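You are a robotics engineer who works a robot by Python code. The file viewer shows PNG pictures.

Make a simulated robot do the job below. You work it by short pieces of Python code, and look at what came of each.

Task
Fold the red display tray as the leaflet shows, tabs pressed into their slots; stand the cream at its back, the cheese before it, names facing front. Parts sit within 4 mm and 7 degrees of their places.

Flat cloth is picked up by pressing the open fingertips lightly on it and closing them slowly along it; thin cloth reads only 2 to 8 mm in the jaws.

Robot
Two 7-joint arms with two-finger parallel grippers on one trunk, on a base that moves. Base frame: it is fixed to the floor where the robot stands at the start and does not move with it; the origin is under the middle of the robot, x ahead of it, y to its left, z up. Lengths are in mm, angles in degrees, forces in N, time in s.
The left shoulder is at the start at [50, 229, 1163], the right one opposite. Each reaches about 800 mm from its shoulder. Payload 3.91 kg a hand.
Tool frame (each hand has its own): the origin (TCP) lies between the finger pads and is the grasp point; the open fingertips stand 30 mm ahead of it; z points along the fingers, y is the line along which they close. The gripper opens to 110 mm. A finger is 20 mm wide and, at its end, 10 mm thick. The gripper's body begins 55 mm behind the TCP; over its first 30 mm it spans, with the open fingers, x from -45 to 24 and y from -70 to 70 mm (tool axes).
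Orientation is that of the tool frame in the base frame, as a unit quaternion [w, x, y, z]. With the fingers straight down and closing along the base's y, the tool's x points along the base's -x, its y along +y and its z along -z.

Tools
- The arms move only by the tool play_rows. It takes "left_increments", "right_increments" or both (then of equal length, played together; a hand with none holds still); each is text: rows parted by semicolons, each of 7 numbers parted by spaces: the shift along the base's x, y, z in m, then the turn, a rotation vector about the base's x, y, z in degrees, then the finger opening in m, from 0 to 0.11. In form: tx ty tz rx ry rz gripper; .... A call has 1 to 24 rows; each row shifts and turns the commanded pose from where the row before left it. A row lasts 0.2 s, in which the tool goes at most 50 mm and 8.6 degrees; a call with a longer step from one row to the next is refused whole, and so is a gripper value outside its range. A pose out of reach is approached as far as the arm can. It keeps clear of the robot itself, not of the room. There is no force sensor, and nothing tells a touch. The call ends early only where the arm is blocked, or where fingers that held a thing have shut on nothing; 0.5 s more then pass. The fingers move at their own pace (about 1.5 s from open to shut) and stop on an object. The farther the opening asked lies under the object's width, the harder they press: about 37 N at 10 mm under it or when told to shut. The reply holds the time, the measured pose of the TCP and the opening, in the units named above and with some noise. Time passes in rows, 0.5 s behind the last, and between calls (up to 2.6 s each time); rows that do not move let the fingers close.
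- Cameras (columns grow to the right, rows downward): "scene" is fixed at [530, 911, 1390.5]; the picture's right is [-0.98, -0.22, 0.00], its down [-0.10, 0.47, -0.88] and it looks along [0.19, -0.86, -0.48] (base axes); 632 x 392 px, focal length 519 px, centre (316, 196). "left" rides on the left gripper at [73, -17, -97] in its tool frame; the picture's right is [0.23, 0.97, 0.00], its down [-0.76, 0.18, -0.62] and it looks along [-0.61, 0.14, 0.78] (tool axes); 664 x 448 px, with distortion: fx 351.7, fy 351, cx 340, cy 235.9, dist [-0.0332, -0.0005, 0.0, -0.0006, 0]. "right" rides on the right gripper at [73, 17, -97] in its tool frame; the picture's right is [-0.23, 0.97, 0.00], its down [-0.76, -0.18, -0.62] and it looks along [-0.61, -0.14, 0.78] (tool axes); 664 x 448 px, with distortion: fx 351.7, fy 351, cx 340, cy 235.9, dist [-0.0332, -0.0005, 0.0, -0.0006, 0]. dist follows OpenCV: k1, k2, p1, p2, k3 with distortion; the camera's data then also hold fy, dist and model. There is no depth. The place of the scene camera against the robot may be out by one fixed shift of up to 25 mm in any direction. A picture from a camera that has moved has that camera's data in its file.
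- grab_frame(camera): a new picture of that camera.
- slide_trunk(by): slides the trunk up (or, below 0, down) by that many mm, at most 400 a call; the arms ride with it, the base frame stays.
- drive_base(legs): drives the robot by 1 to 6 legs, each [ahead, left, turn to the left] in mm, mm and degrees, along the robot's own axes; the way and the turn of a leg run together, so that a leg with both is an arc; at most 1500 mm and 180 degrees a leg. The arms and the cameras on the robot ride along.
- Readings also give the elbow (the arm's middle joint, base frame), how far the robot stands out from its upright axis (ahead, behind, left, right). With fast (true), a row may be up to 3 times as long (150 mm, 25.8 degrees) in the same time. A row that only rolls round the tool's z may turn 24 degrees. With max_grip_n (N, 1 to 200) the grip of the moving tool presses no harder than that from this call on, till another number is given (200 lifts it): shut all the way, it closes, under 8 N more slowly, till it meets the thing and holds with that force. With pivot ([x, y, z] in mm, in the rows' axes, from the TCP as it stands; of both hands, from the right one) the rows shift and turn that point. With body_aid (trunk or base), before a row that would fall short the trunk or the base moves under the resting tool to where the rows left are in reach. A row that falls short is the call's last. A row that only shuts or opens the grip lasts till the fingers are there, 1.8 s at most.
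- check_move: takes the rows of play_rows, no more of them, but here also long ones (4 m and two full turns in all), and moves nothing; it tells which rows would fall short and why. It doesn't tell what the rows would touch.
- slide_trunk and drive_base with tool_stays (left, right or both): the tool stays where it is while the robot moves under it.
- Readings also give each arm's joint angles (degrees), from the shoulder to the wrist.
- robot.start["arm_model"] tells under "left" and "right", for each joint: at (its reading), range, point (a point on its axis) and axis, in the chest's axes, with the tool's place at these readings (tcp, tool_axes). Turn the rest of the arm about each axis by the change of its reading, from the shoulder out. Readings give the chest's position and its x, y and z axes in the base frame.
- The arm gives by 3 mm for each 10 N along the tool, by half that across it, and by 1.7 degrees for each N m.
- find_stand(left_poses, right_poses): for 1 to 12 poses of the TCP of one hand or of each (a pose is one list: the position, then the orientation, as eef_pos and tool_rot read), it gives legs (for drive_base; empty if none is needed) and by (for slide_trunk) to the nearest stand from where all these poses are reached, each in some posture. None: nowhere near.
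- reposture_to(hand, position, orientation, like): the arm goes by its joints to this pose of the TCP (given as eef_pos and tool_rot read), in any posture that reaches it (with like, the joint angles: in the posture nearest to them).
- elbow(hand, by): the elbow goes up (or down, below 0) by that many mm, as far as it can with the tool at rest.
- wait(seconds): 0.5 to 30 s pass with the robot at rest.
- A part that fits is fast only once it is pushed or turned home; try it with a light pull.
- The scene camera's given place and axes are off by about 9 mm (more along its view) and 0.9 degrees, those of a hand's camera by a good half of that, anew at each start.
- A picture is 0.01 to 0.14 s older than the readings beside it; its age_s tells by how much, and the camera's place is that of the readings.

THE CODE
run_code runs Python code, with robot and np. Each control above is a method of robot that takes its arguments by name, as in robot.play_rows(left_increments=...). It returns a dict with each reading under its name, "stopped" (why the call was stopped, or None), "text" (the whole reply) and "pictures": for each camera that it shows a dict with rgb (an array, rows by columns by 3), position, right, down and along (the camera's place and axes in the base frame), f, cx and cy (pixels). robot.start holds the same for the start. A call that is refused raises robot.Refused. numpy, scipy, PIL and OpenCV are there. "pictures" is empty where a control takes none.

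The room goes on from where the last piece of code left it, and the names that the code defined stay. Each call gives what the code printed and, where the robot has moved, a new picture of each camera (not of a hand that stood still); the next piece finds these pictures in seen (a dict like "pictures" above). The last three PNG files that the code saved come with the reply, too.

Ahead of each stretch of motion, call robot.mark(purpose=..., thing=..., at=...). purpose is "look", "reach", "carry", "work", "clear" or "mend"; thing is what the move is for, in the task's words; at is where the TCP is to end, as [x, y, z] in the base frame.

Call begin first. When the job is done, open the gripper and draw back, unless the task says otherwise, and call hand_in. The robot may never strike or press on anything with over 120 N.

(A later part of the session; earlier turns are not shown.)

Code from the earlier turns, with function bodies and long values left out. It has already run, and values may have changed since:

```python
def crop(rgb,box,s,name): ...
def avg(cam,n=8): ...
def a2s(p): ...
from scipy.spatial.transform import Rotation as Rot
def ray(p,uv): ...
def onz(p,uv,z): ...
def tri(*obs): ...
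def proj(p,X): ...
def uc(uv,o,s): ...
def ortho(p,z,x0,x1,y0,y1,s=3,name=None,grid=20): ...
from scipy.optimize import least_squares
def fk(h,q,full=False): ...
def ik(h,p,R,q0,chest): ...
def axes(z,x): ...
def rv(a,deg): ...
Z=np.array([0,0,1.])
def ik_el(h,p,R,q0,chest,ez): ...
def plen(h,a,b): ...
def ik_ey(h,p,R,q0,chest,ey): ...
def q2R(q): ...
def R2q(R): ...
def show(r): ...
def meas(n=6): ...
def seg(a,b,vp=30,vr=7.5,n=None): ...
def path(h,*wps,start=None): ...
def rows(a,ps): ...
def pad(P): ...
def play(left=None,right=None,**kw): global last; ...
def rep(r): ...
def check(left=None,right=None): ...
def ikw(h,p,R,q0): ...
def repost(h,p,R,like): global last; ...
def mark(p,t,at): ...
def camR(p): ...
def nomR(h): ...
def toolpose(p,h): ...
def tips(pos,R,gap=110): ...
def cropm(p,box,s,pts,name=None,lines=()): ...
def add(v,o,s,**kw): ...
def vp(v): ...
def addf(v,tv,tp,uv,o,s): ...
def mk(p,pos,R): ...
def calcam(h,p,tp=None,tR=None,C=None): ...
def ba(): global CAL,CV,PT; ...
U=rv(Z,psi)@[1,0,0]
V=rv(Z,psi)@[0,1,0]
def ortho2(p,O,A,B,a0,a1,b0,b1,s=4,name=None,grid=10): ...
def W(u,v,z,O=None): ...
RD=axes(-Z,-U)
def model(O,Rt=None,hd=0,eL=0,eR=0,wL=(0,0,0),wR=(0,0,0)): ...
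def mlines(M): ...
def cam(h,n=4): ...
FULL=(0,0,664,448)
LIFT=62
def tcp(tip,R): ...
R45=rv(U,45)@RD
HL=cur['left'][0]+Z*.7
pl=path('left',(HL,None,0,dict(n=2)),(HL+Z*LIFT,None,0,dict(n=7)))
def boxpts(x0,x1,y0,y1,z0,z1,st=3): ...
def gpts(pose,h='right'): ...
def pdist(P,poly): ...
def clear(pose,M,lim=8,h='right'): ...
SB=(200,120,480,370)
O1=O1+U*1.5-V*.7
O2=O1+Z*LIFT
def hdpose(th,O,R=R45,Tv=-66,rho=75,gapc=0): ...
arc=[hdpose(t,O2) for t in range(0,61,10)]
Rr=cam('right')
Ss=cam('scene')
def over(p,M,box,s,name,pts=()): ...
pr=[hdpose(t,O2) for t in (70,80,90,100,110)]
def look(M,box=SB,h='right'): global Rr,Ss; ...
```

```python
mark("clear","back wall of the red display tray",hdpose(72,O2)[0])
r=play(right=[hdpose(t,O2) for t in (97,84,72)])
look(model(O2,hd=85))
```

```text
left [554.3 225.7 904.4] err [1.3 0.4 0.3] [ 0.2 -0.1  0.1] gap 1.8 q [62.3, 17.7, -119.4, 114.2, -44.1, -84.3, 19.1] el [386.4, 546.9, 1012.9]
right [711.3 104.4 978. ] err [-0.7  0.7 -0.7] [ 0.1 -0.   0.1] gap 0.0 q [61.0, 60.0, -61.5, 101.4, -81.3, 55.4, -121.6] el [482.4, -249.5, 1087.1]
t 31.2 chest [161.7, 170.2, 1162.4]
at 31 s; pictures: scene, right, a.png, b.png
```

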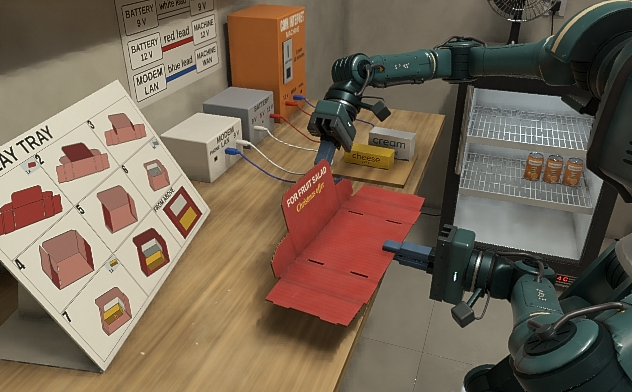

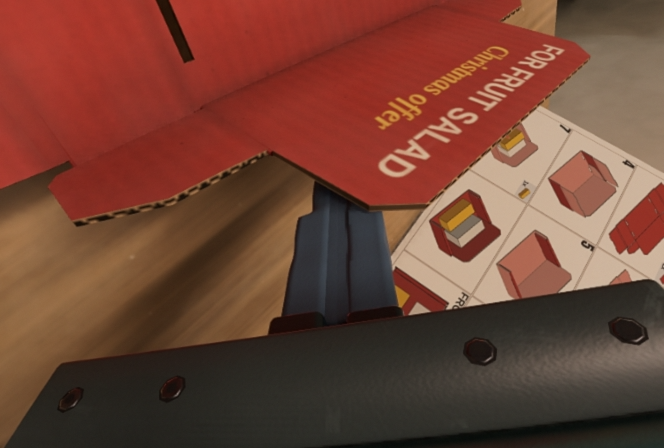

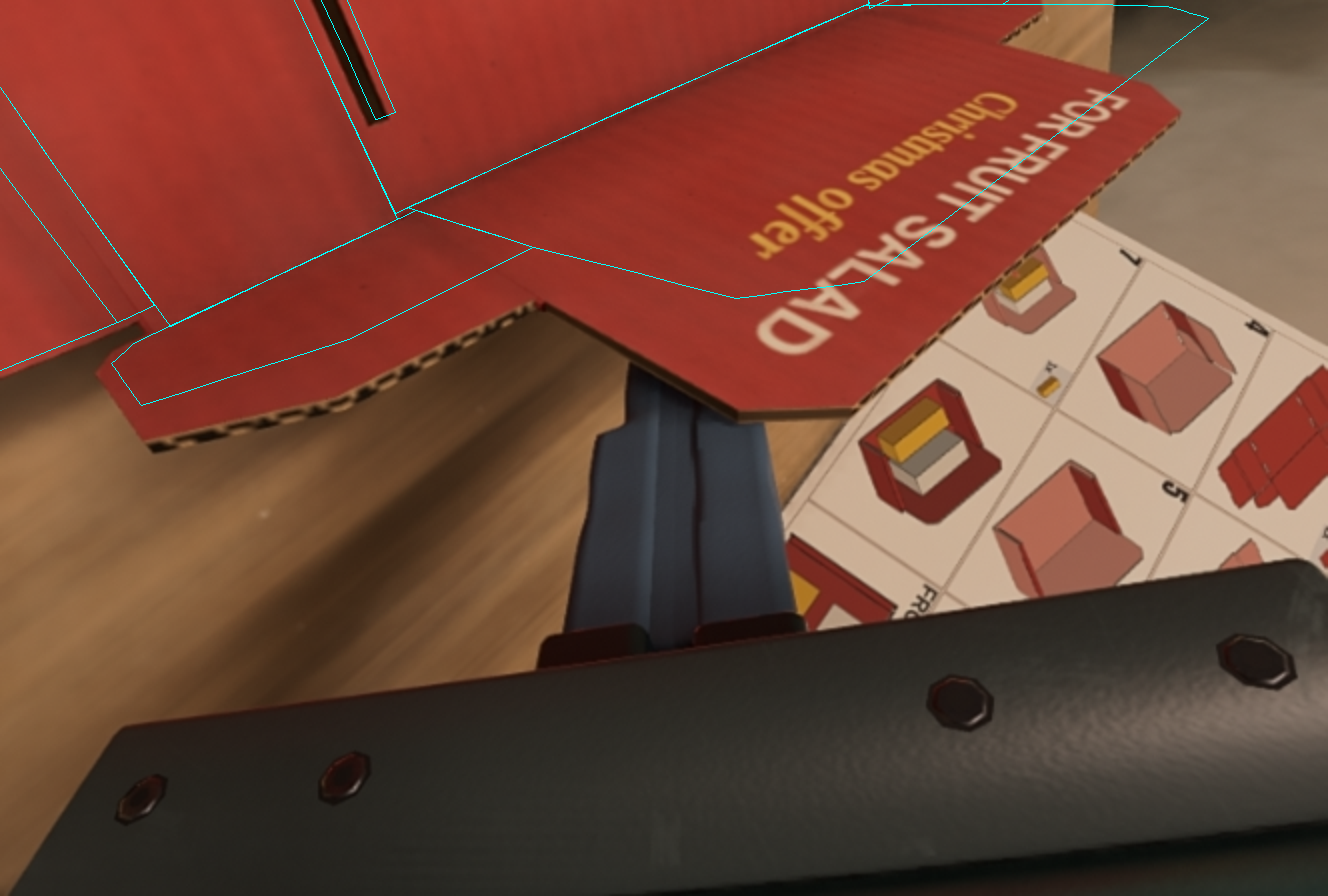

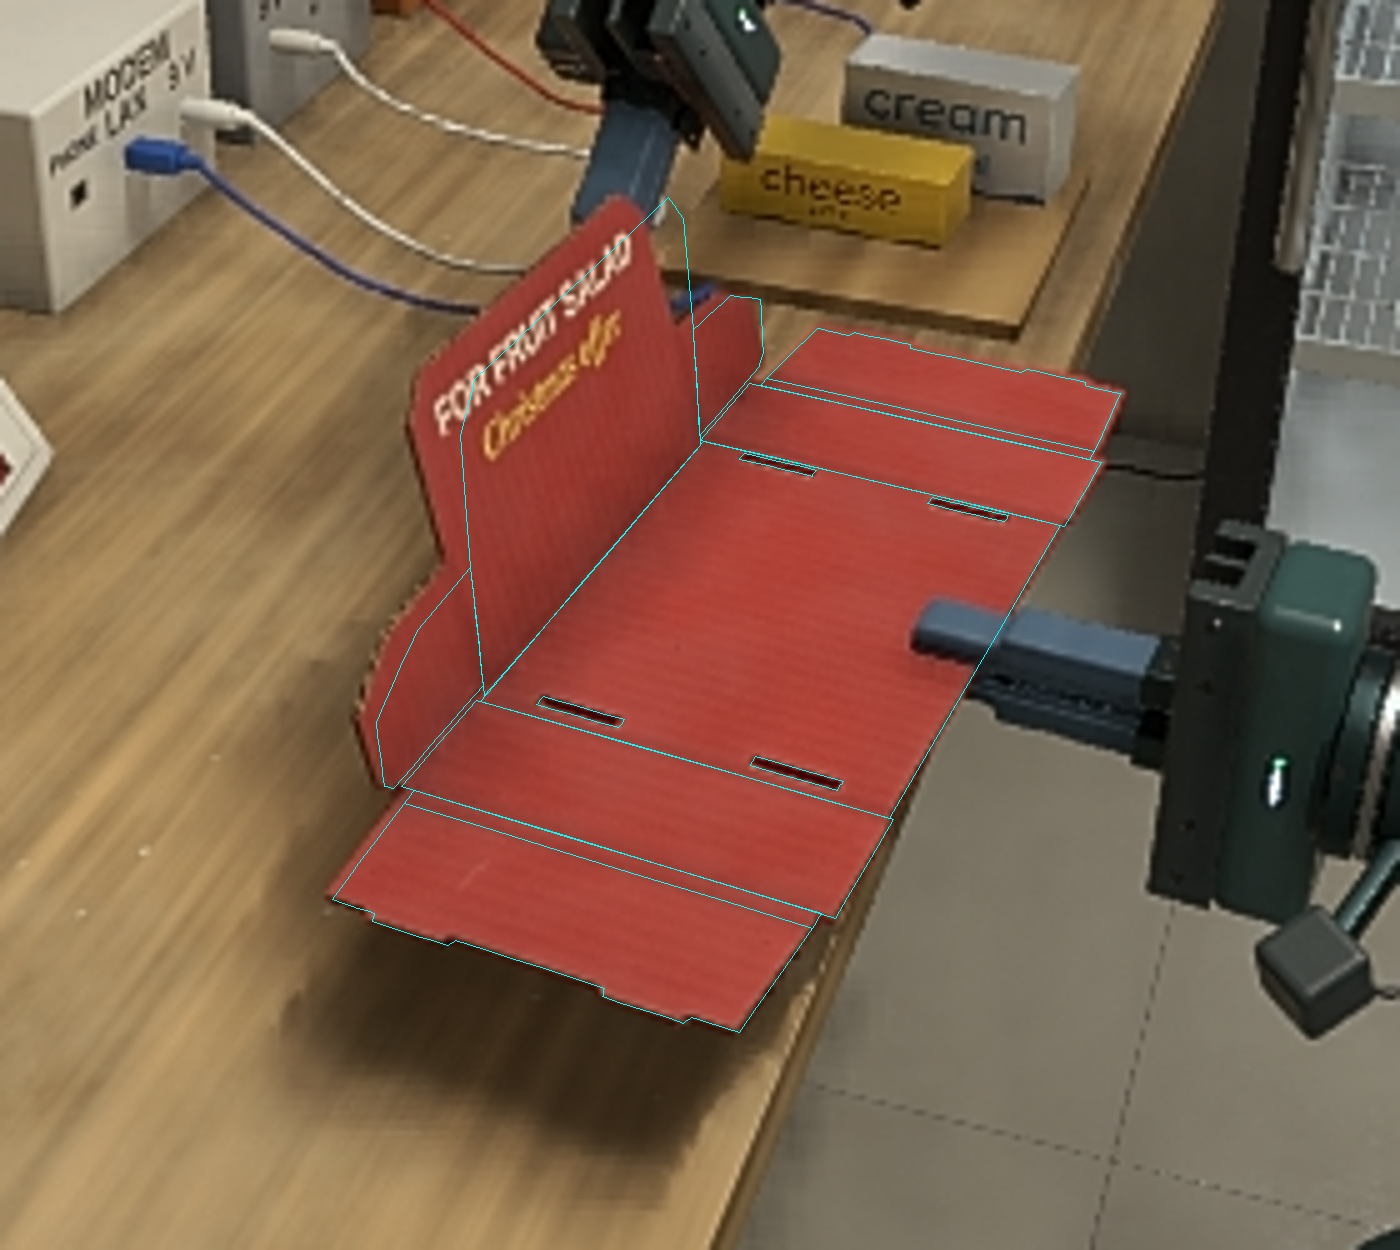

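```python
def fitm(obs,free,O,base,posefree=True):
    def build(x):
        kw={k:(list(v) if isinstance(v,(tuple,list)) else v) for k,v in base.items()}
        for f_,v in zip(free,x[6:]):
            if f_[-1].isdigit(): kw[f_[:-1]][int(f_[-1])]=v
            else: kw[f_]=v
        Rt=np.stack([U,V,Z],1)@Rot.from_rotvec(np.radians(x[3:6])).as_matrix()
        return model(W(*x[:3],O),Rt,**kw),kw
    x0=np.r_[np.zeros(6),[base[f_[:-1]][int(f_[-1])] if f_[-1].isdigit() else base[f_] for f_ in free]]
    def f(x):
        M,_=build(x);return np.concatenate([proj(p,M[k][i])-uv for p,k,i,uv in obs]+[x[:6]/([2,2,2,.5,.5,.5] if posefree else .01)])
    s=least_squares(f,x0);print('pose',s.x[:6],dict(zip(free,s.x[6:].round(1))),'res',s.fun[:-6]);return build(s.x)[0]
sb=lambda uv:uc(uv,SB[:2],5);rb=lambda uv:uc(uv,(0,0),2)
fitm([(Rr,'hd',2,rb((738,415))),(Rr,'hd',3,rb((856,411))),(Rr,'hd',4,rb((1181,115))),(Rr,'hd',1,rb((542,304))),(Ss,'hd',4,sb((416,378))),(Ss,'hd',3,sb((617,194))),(Ss,'iL',2,sb((328,896))),(Ss,'iR',11,sb((1125,392))),(Ss,'iL',11,sb((741,1030)))],['hd'],O2,dict(hd=75))
mark("work","back wall of the red display tray",hdpose(130,O2,Tv=-60)[0])
pr=[hdpose(t,O2,Tv=-60,rho=78) for t in (86,98,110,120,130)]
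for b,t in zip(pr,(86,98,110,120,130)): print(t,clear(b,model(O2,hd=t),14))
r=play(right=pr)
look(model(O2,hd=128))
```

```text
pose [ 0.8 -1.9  1.  -0.  -0.5 -0. ] {'hd': np.float64(73.2)} res [ 1.1 -1.2 -1.1  0.6 -1.3 -0.4  0.6 -0.4 -0.1 -1.9 -0.5 -0.9  0.8 -1.1 -1.  -0.5 -0.6 -0.9]
86 {'f+/hd': 0.6, 'f-/hd': 1.4}
98 {'f+/hd': 1.0, 'f-/hd': 0.0}
110 {'f+/hd': 2.4, 'f-/hd': -0.0}
120 {'f+/hd': 3.5, 'f-/hd': -0.0}
130 {'f+/hd': 4.5, 'f-/hd': -0.0}
left [552.9 225.5 903.2] err [-0.1  0.2 -0.9] [-0.2 -0.4 -0.4] gap 1.8 q [62.3, 17.8, -119.6, 114.4, -44.7, -84.1, 19.3] el [385.2, 546.9, 1013.5]
right [641.1 125.5 984.7] err [-0.7 -0.1  0. ] [-0.1 -0.4 -0.2] gap 0.0 q [61.5, 64.9, -64.7, 118.1, -89.8, 50.8, -106.1] el [465.1, -270.5, 1097.4]
t 32.6 chest [161.6, 172.0, 1162.3]
at 33 s; pictures: scene, right, a.png, b.png
```

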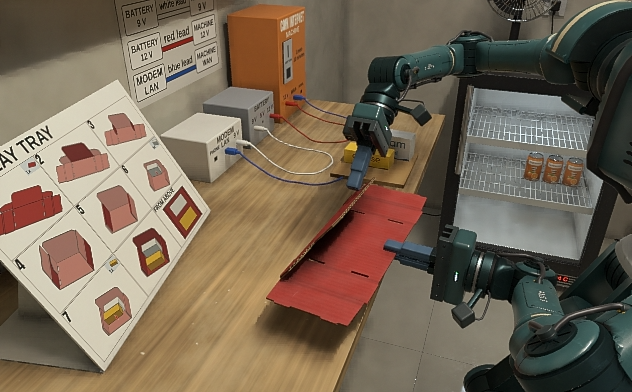

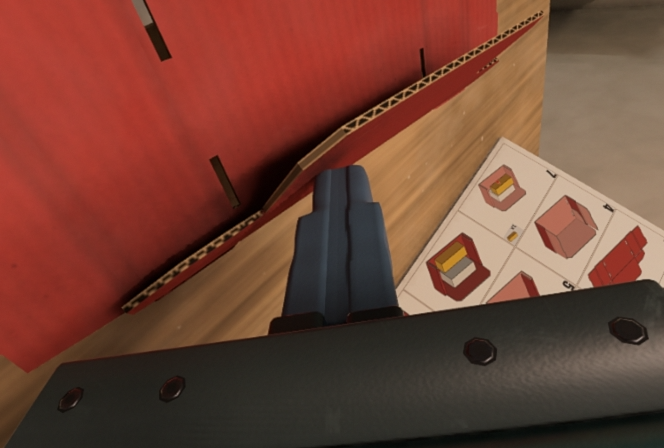

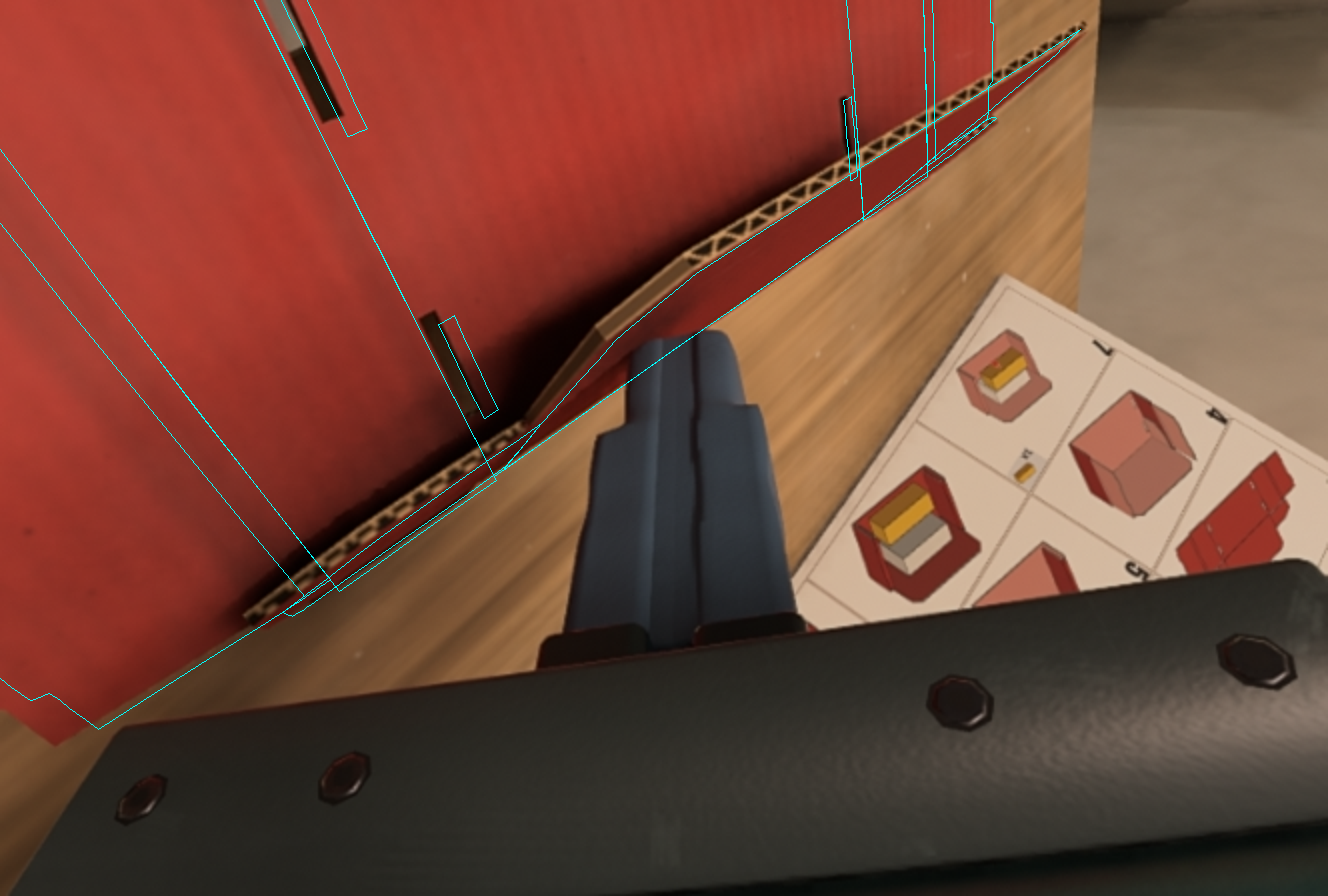

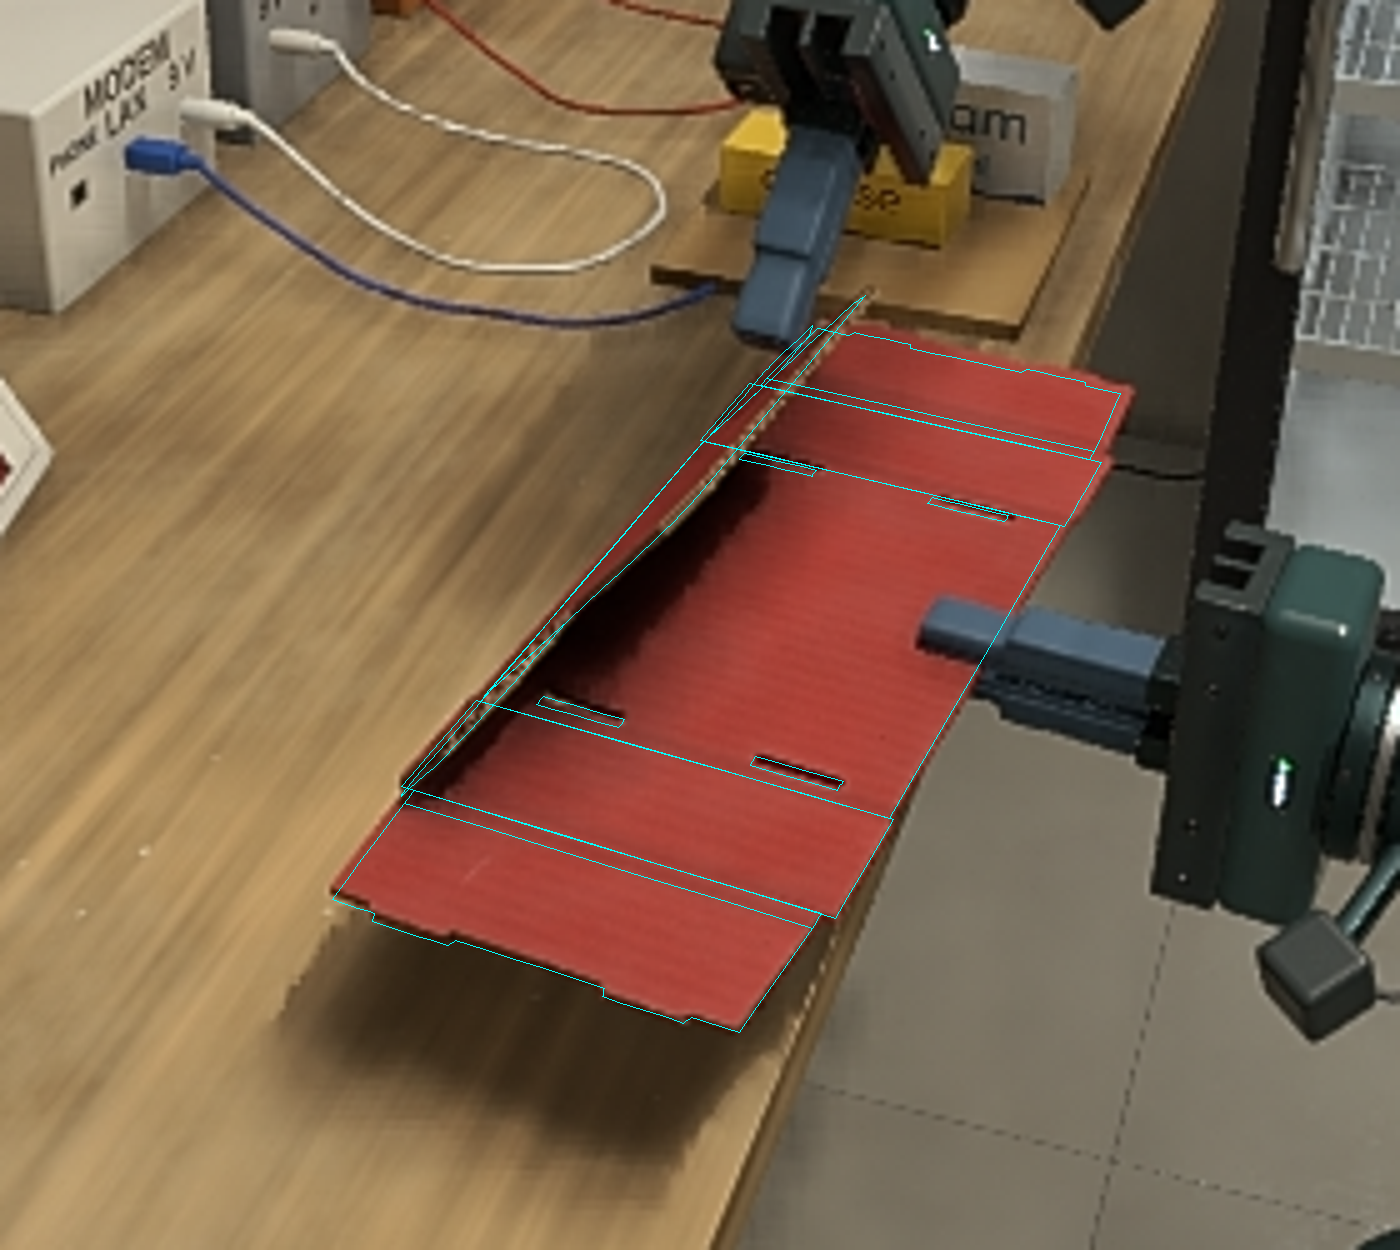

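```python
R30=rv(U,20)@RD
pr=[hdpose(116,O2,Tv=-60,rho=78),hdpose(102,O2,Tv=-60,rho=78)]
pr+=path('right',(tcp(W(104,-72,58,O2),R30),R30,0,dict(n=3)),start=pr[-1])
for b in pr: print(clear(b,model(O2,hd=85),14))
mark("reach","right ear of the red display tray",W(88,-125,50,O2))
r=play(right=pr)
look(model(O2,hd=88))
```

```text
{'f+/hd': 10.4, 'f-/hd': 9.8}
{'f+/hd': -1.5, 'f-/hd': -1.5}
{'f+/hd': -1.5, 'f-/hd': -1.5}
{'f+/hd': 4.9, 'f-/hd': 5.8}
{}
left [553.9 226.  903.4] err [ 0.9  0.7 -0.7] [ 0.1 -0.1  0.2] gap 1.8 q [62.3, 17.6, -119.3, 114.3, -44.0, -84.3, 19.0] el [383.9, 546.0, 1013.9]
right [710.5 109.4 988.6] err [ 0.1  0.2 -1. ] [ 0.2 -0.1 -0.2] gap 0.0 q [76.2, 49.1, -69.9, 96.5, -92.0, 81.2, -107.3] el [528.3, -196.9, 1118.1]
t 34.2 chest [161.7, 172.1, 1162.3]
at 34 s; pictures: scene, right, a.png, b.png
```

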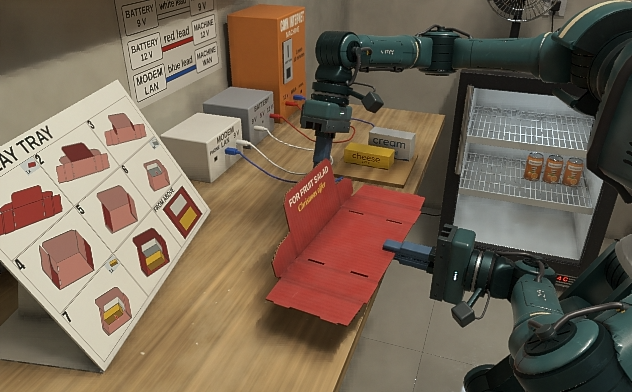

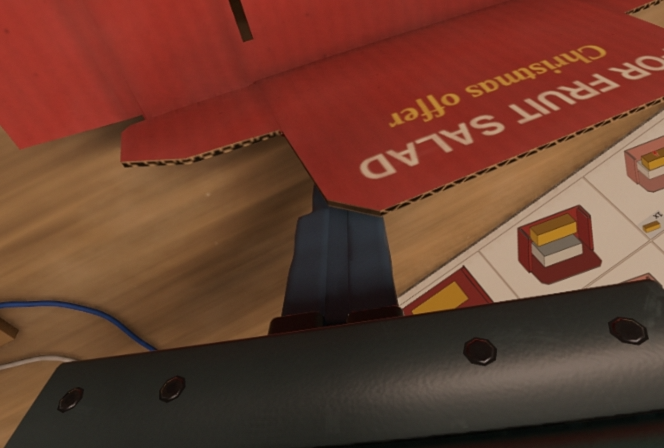

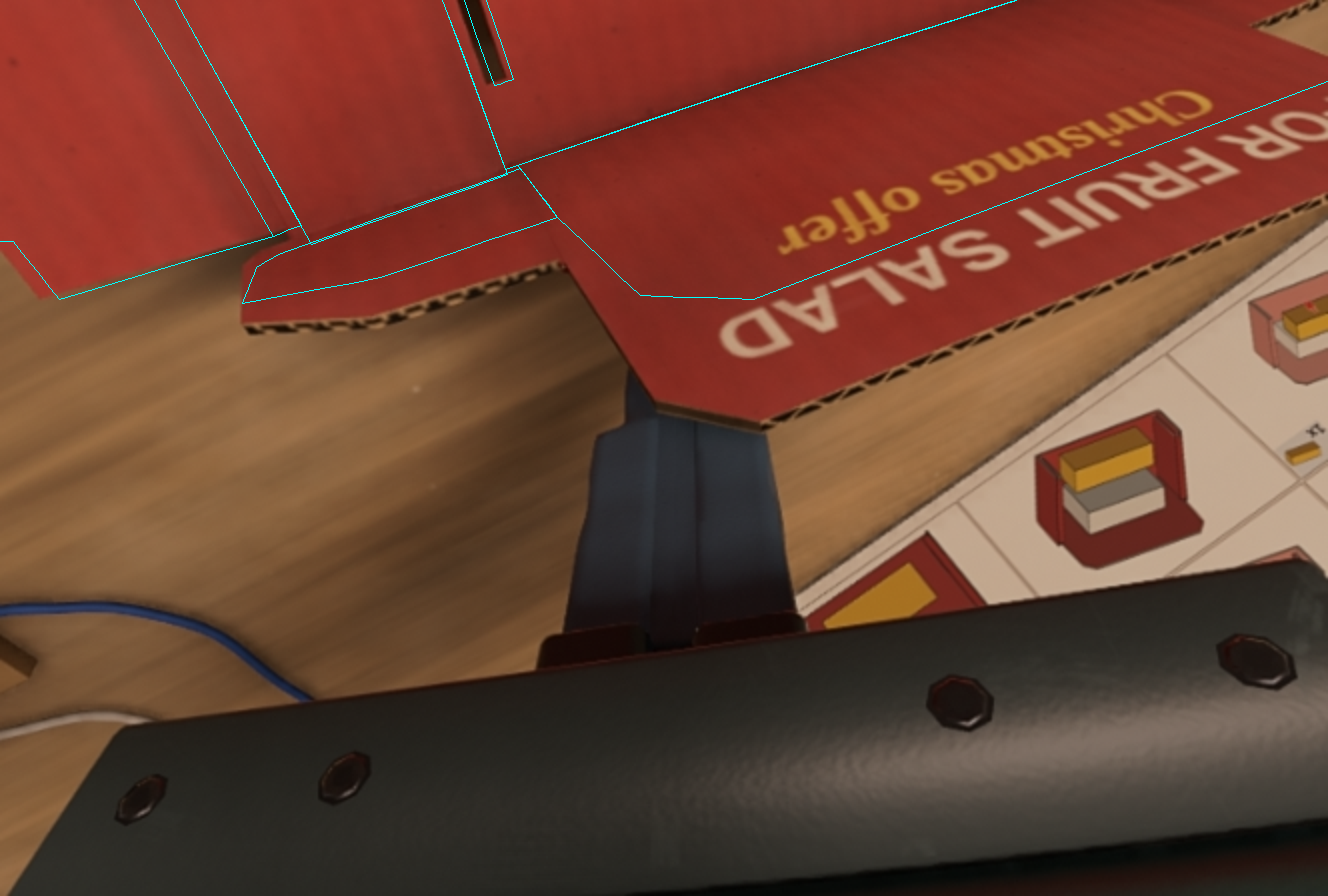

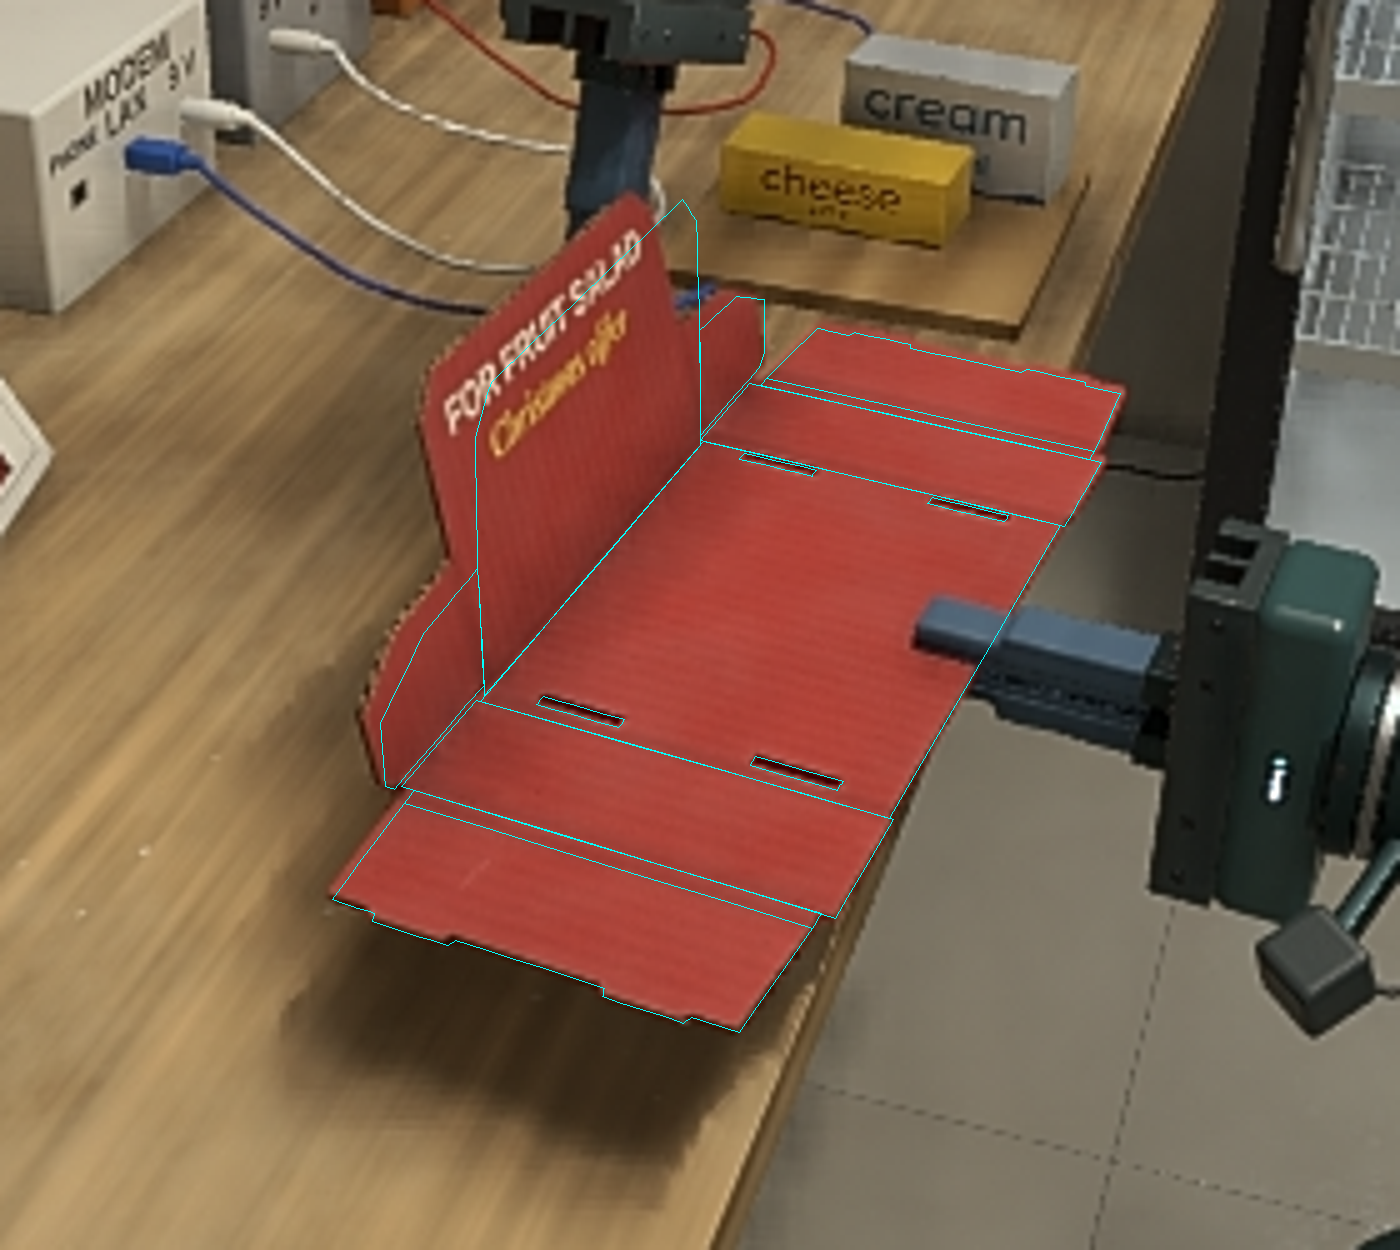

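```python
r=play(right=path('right',(tcp(W(128,-85,55,O2),R30),R30,0,dict(n=2))))
look(model(O2,hd=75))
```

```text
left [554.1 226.1 903.4] err [ 1.1  0.8 -0.7] [ 0.2 -0.   0.2] gap 1.8 q [62.3, 17.7, -119.3, 114.3, -43.9, -84.3, 19.0] el [385.1, 547.8, 1014.9]
right [730.3  92.5 986.7] err [-0.7  1.3  0.1] [ 0.3  0.  -0.3] gap 0.0 q [75.9, 49.6, -69.5, 91.8, -91.1, 81.2, -112.6] el [530.6, -204.3, 1115.3]
t 34.9 chest [161.8, 172.0, 1162.3]
at 35 s; pictures: scene, right, a.png, b.png
```

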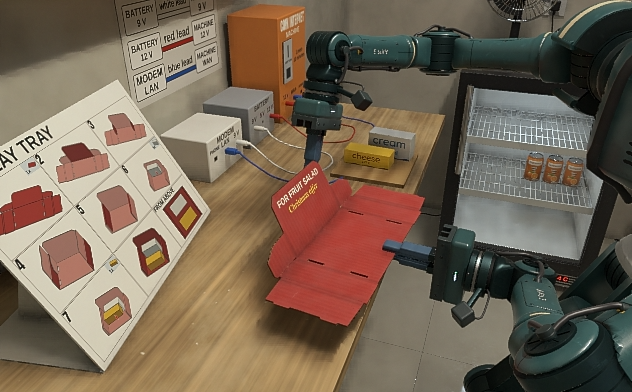

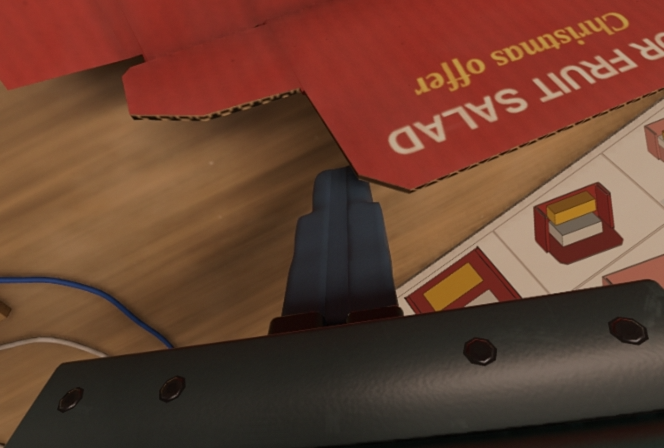

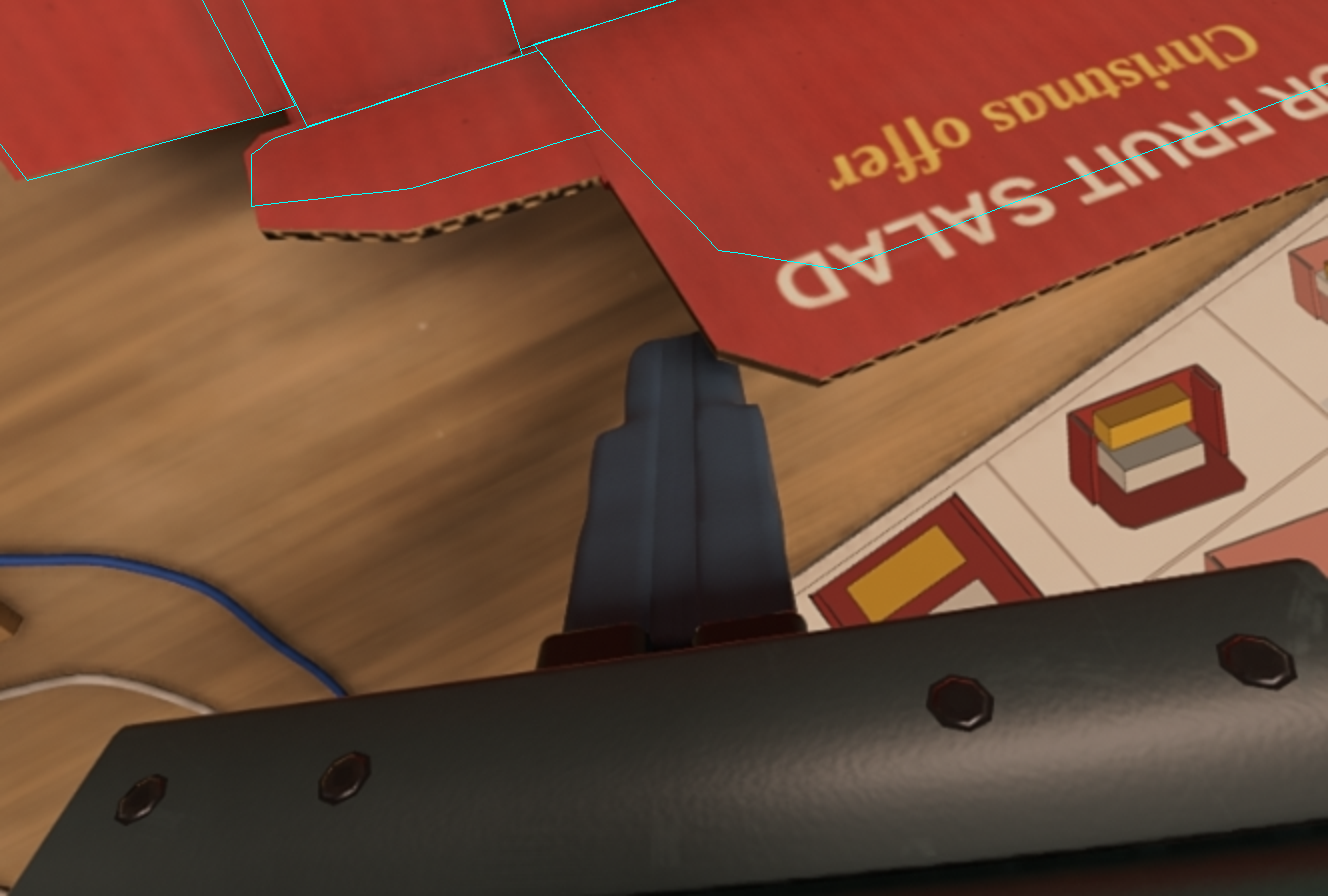

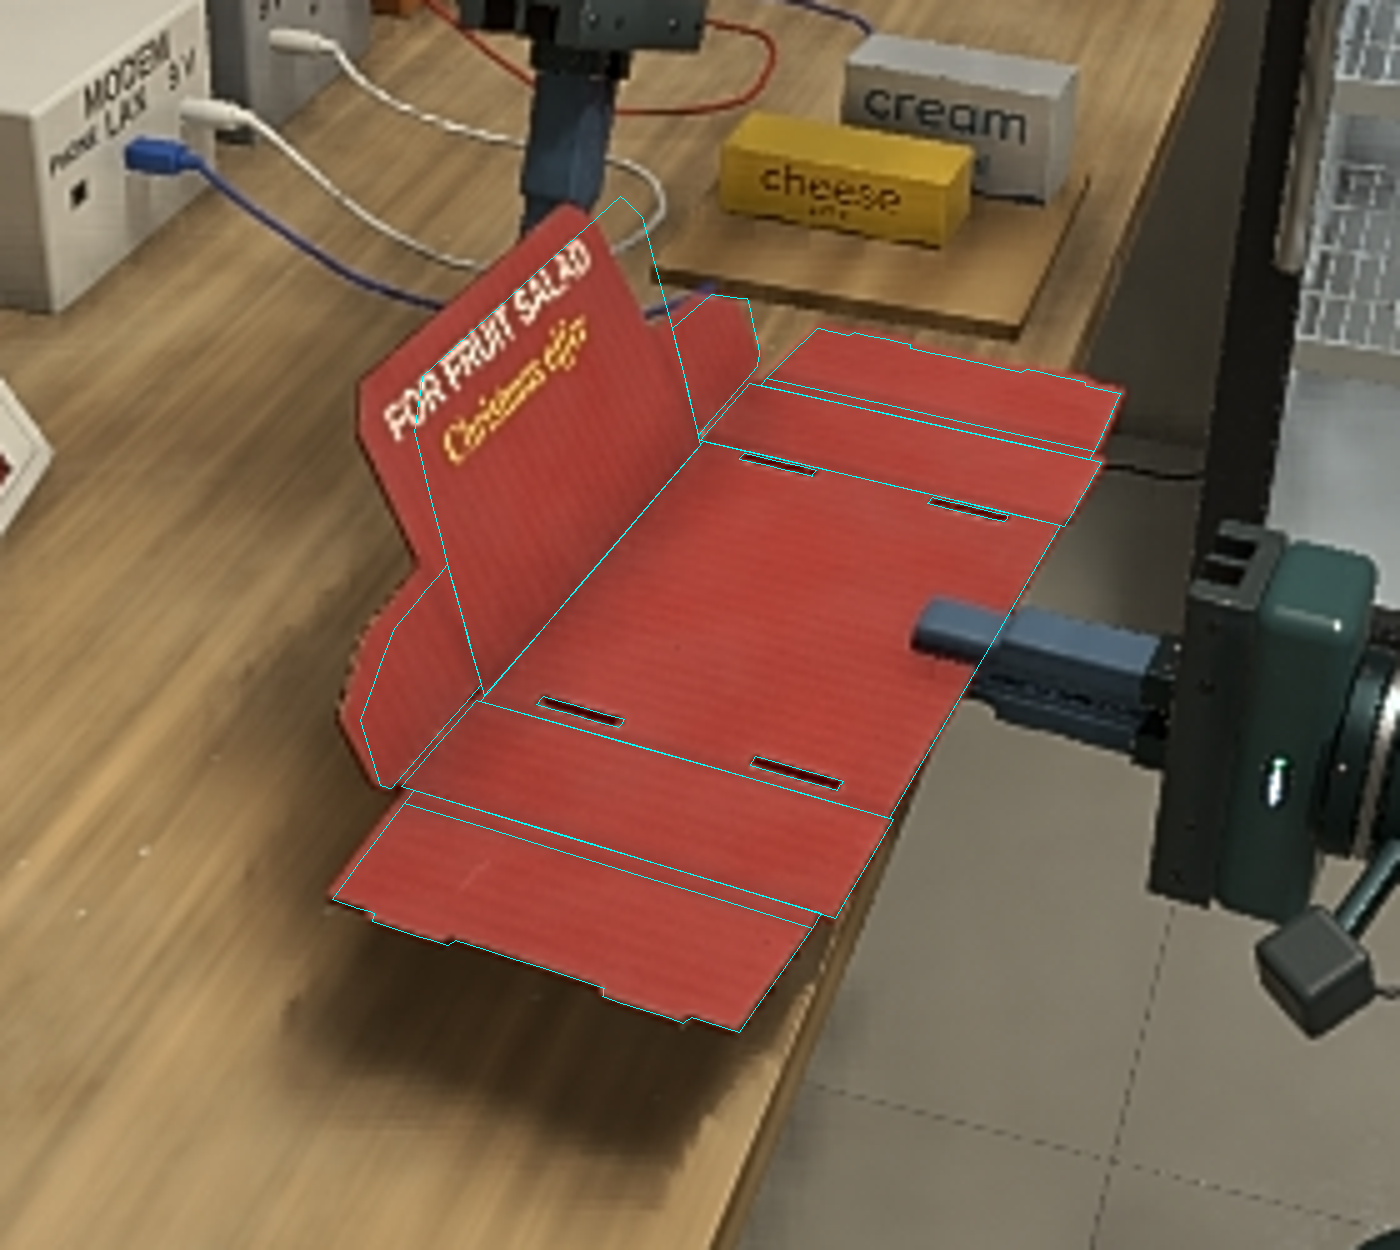

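```python
fitm([(Rr,'hd',2,rb((719,355))),(Rr,'hd',3,rb((821,382))),(Rr,'hd',1,rb((603,180))),(Ss,'hd',4,sb((360,385))),(Ss,'hd',3,sb((567,202))),(Ss,'iL',2,sb((328,896))),(Ss,'iR',11,sb((1126,389))),(Ss,'iL',11,sb((741,1030)))],['hd'],O2,dict(hd=75))
O1=O1-V*1.5+U*.5;O2=O1+Z*LIFT
def hdv(th,O,v=-20,rho=72):
    t=np.radians(th)
    if th<=90: u=66+102*np.cos(t)+1.5;z=102*np.sin(t)-(102-rho)
    else: u=66+rho*np.cos(t)+1.5*np.sin(t);z=rho*np.sin(t)-1.5*np.cos(t)
    return [W(u+10,v,z+30,O),RD,0]
a0=hdv(56,O1)
pr=path('right',a0+[dict(n=4)]);pl=path('left',(HL+Z*8,None,0,dict(n=3)),(HL-Z*.5,None,0,dict(n=1)))
ths=(68,80,90,103,116,129,142,155)
pr+=[hdv(t,O1) for t in ths]
for b,a,t in zip(pr,pl+[pl[-1]]*10,(62,)*4+ths): print(t,clear(b,model(O1+a[0]-HL,hd=t),14))
mark("work","back wall of the red display tray",hdv(172,O1)[0])
r=play(pl,pr)
SB=(200,140,480,390)
look(model(O1,hd=155),SB)
```

```text
pose [-0.3 -1.3  0.6 -0.3 -0.  -0.2] {'hd': np.float64(61.9)} res [-0.3 -1.9 -0.1  1.5  0.7  0.4  0.3 -0.3 -0.2  0.2  1.   0.1 -0.3 -0.  -0.5  0. ]
62 {'f+/hd': 3.9, 'f-/hd': 5.5}
62 {'f+/hd': 5.6, 'f-/hd': 5.6}
62 {'f+/hd': 7.4, 'f-/hd': 7.4}
62 {'f+/hd': 9.2, 'f-/hd': 9.2}
68 {'f+/hd': 0.1, 'f-/hd': 0.1}
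80 {'f+/hd': 0.1, 'f-/hd': 0.1}
90 {'f+/hd': -0.0, 'f-/hd': -0.0}
103 {'f+/hd': 0.1, 'f-/hd': 0.1}
116 {'f+/hd': 0.2, 'f-/hd': 0.2}
129 {'f+/hd': 0.3, 'f-/hd': 0.3}
142 {'f+/hd': 0.4, 'f-/hd': 0.4}
155 {'f+/hd': 0.5, 'f-/hd': 0.5}
left [552.1 226.3 841.8] err [-0.9  1.   0.2] [ 0.1 -0.1  0.2] gap 1.8 q [56.2, 15.5, -122.6, 103.1, -50.1, -82.5, 26.1] el [372.0, 530.2, 986.3]
right [636.6 188.1 908.9] err [ 2.8 -0.5  5.7] [ 0.2 -0.7 -0.1] gap 0.0 q [75.4, 30.1, -82.2, 96.6, -103.2, 91.5, -87.1] el [564.5, -100.4, 1098.0]
t 37.8 chest [160.8, 170.8, 1162.1]
at 38 s; pictures: scene, right, left, a.png, b.png
```

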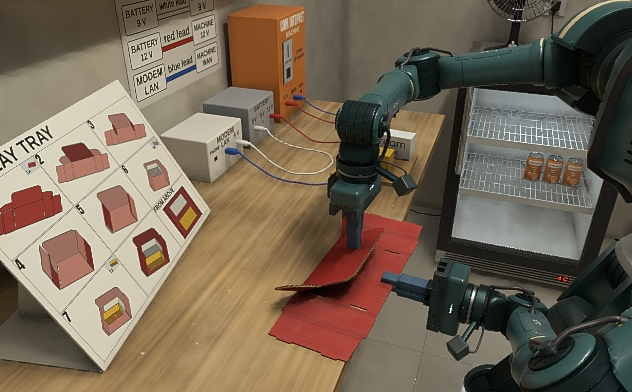

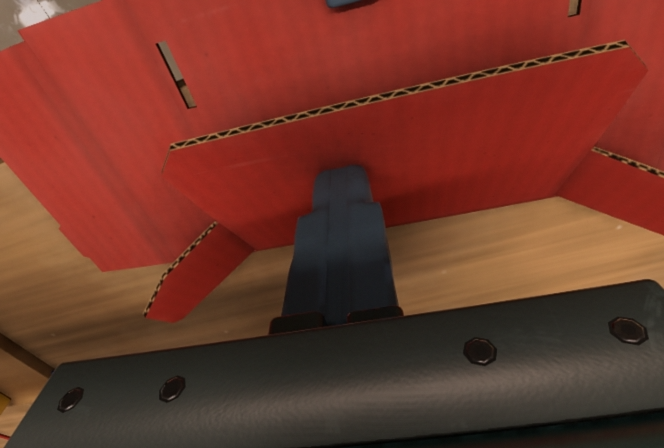

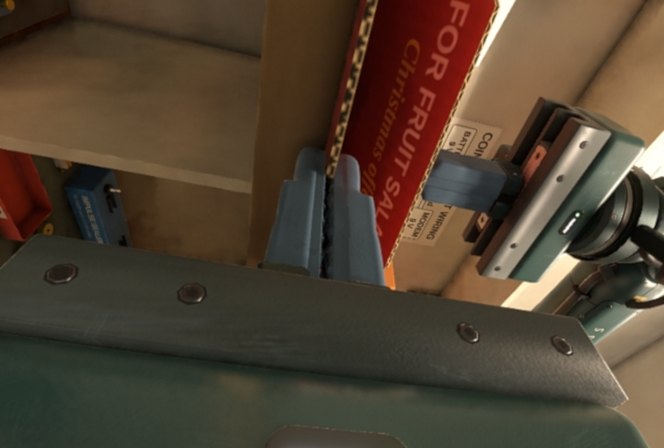

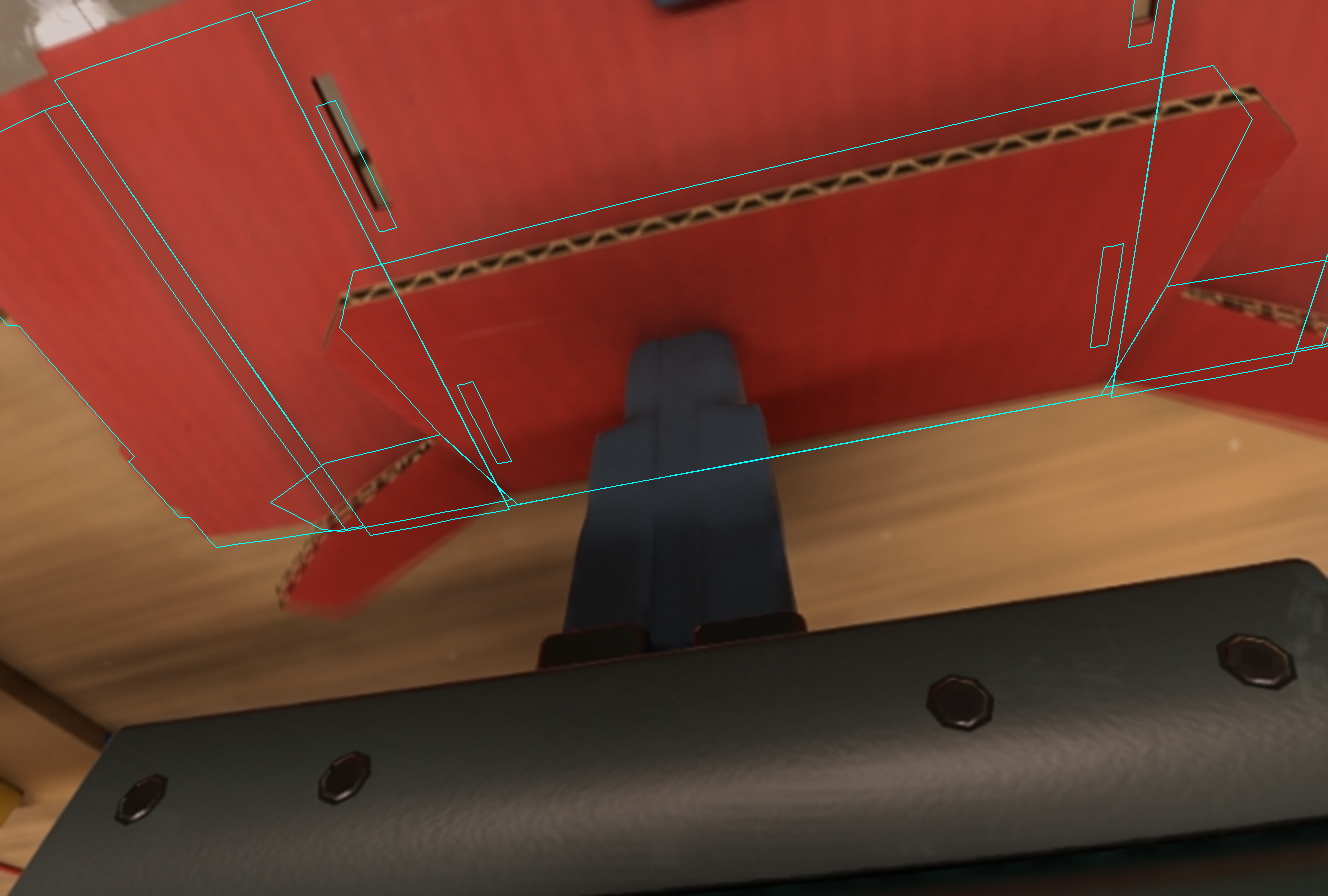

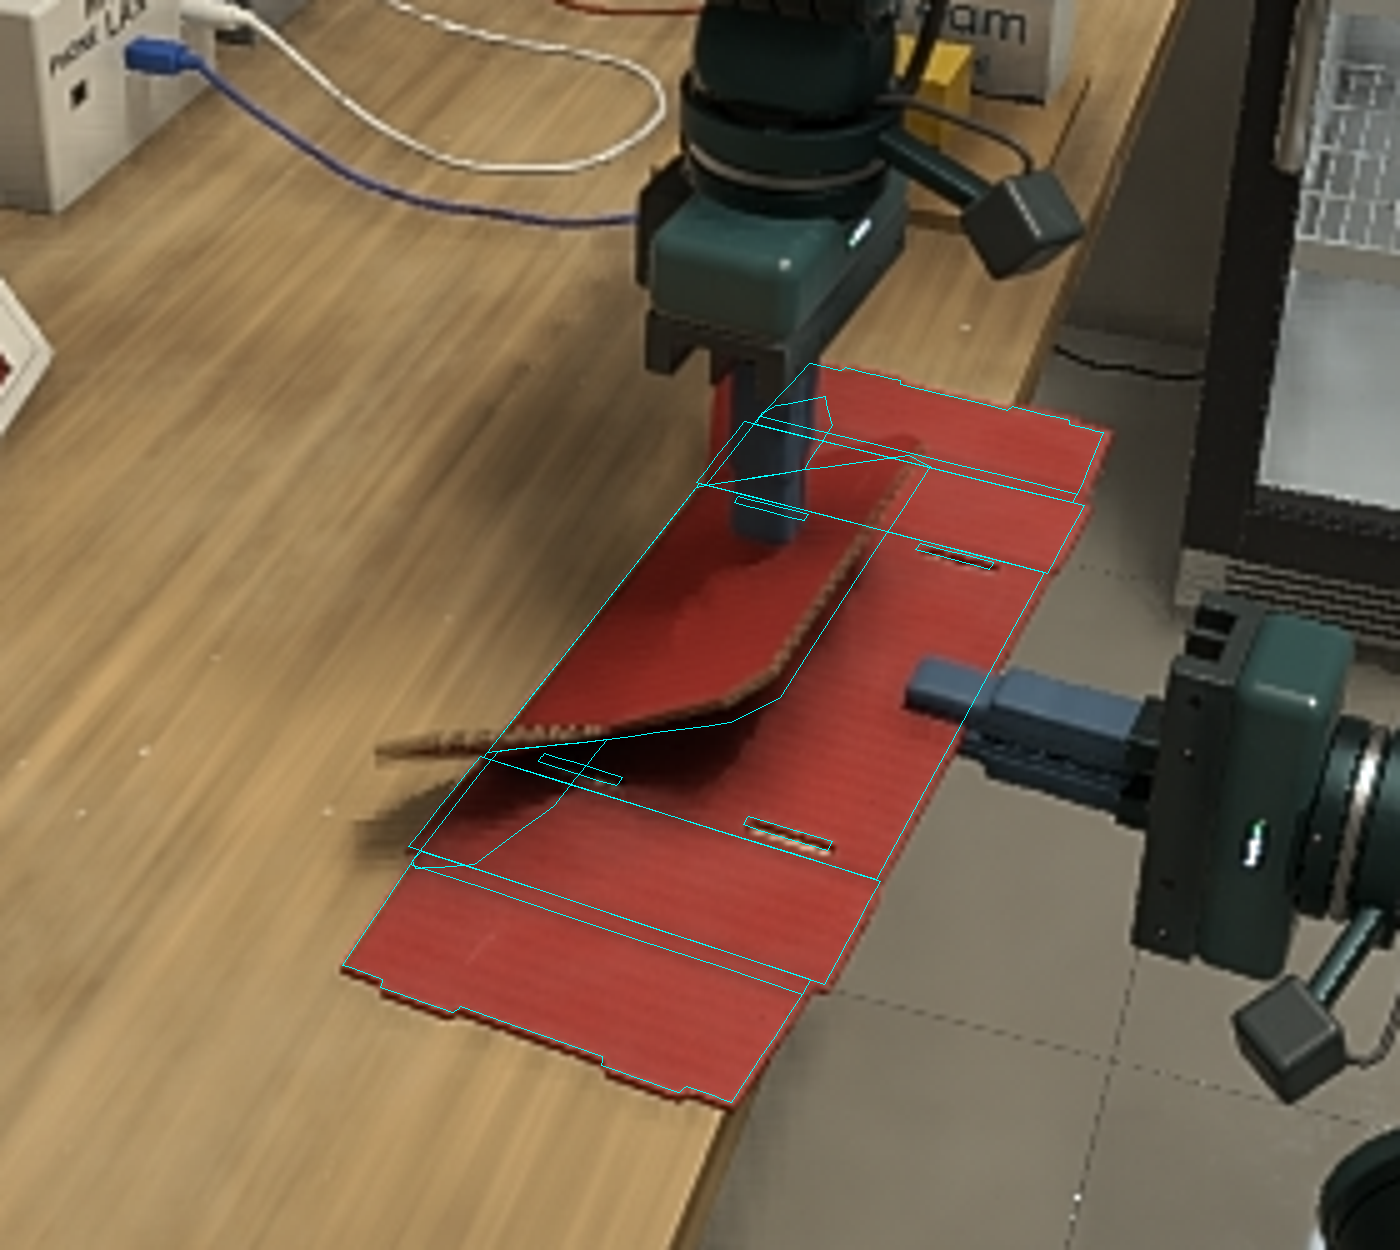

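```python
mark("clear","back wall of the red display tray",hdv(56,O1)[0])
r=play(right=[hdv(t,O1) for t in (140,122,104,88,72,56)])
look(model(O1,hd=75),SB)
```

```text
left [553.2 225.6 840.7] err [ 0.2  0.3 -0.9] [ 0.1 -0.1  0.2] gap 1.8 q [56.3, 15.3, -122.4, 102.9, -49.9, -82.4, 26.0] el [369.8, 529.4, 984.6]
right [753.9 161.1 927.6] err [-0.1 -0.6  1.6] [ 0.2  0.1 -0. ] gap 0.0 q [79.8, 25.5, -80.6, 68.2, -100.3, 91.1, -110.9] el [570.8, -77.9, 1117.1]
t 39.8 chest [160.5, 170.4, 1162.5]
at 40 s; pictures: scene, right, a.png, b.png
```

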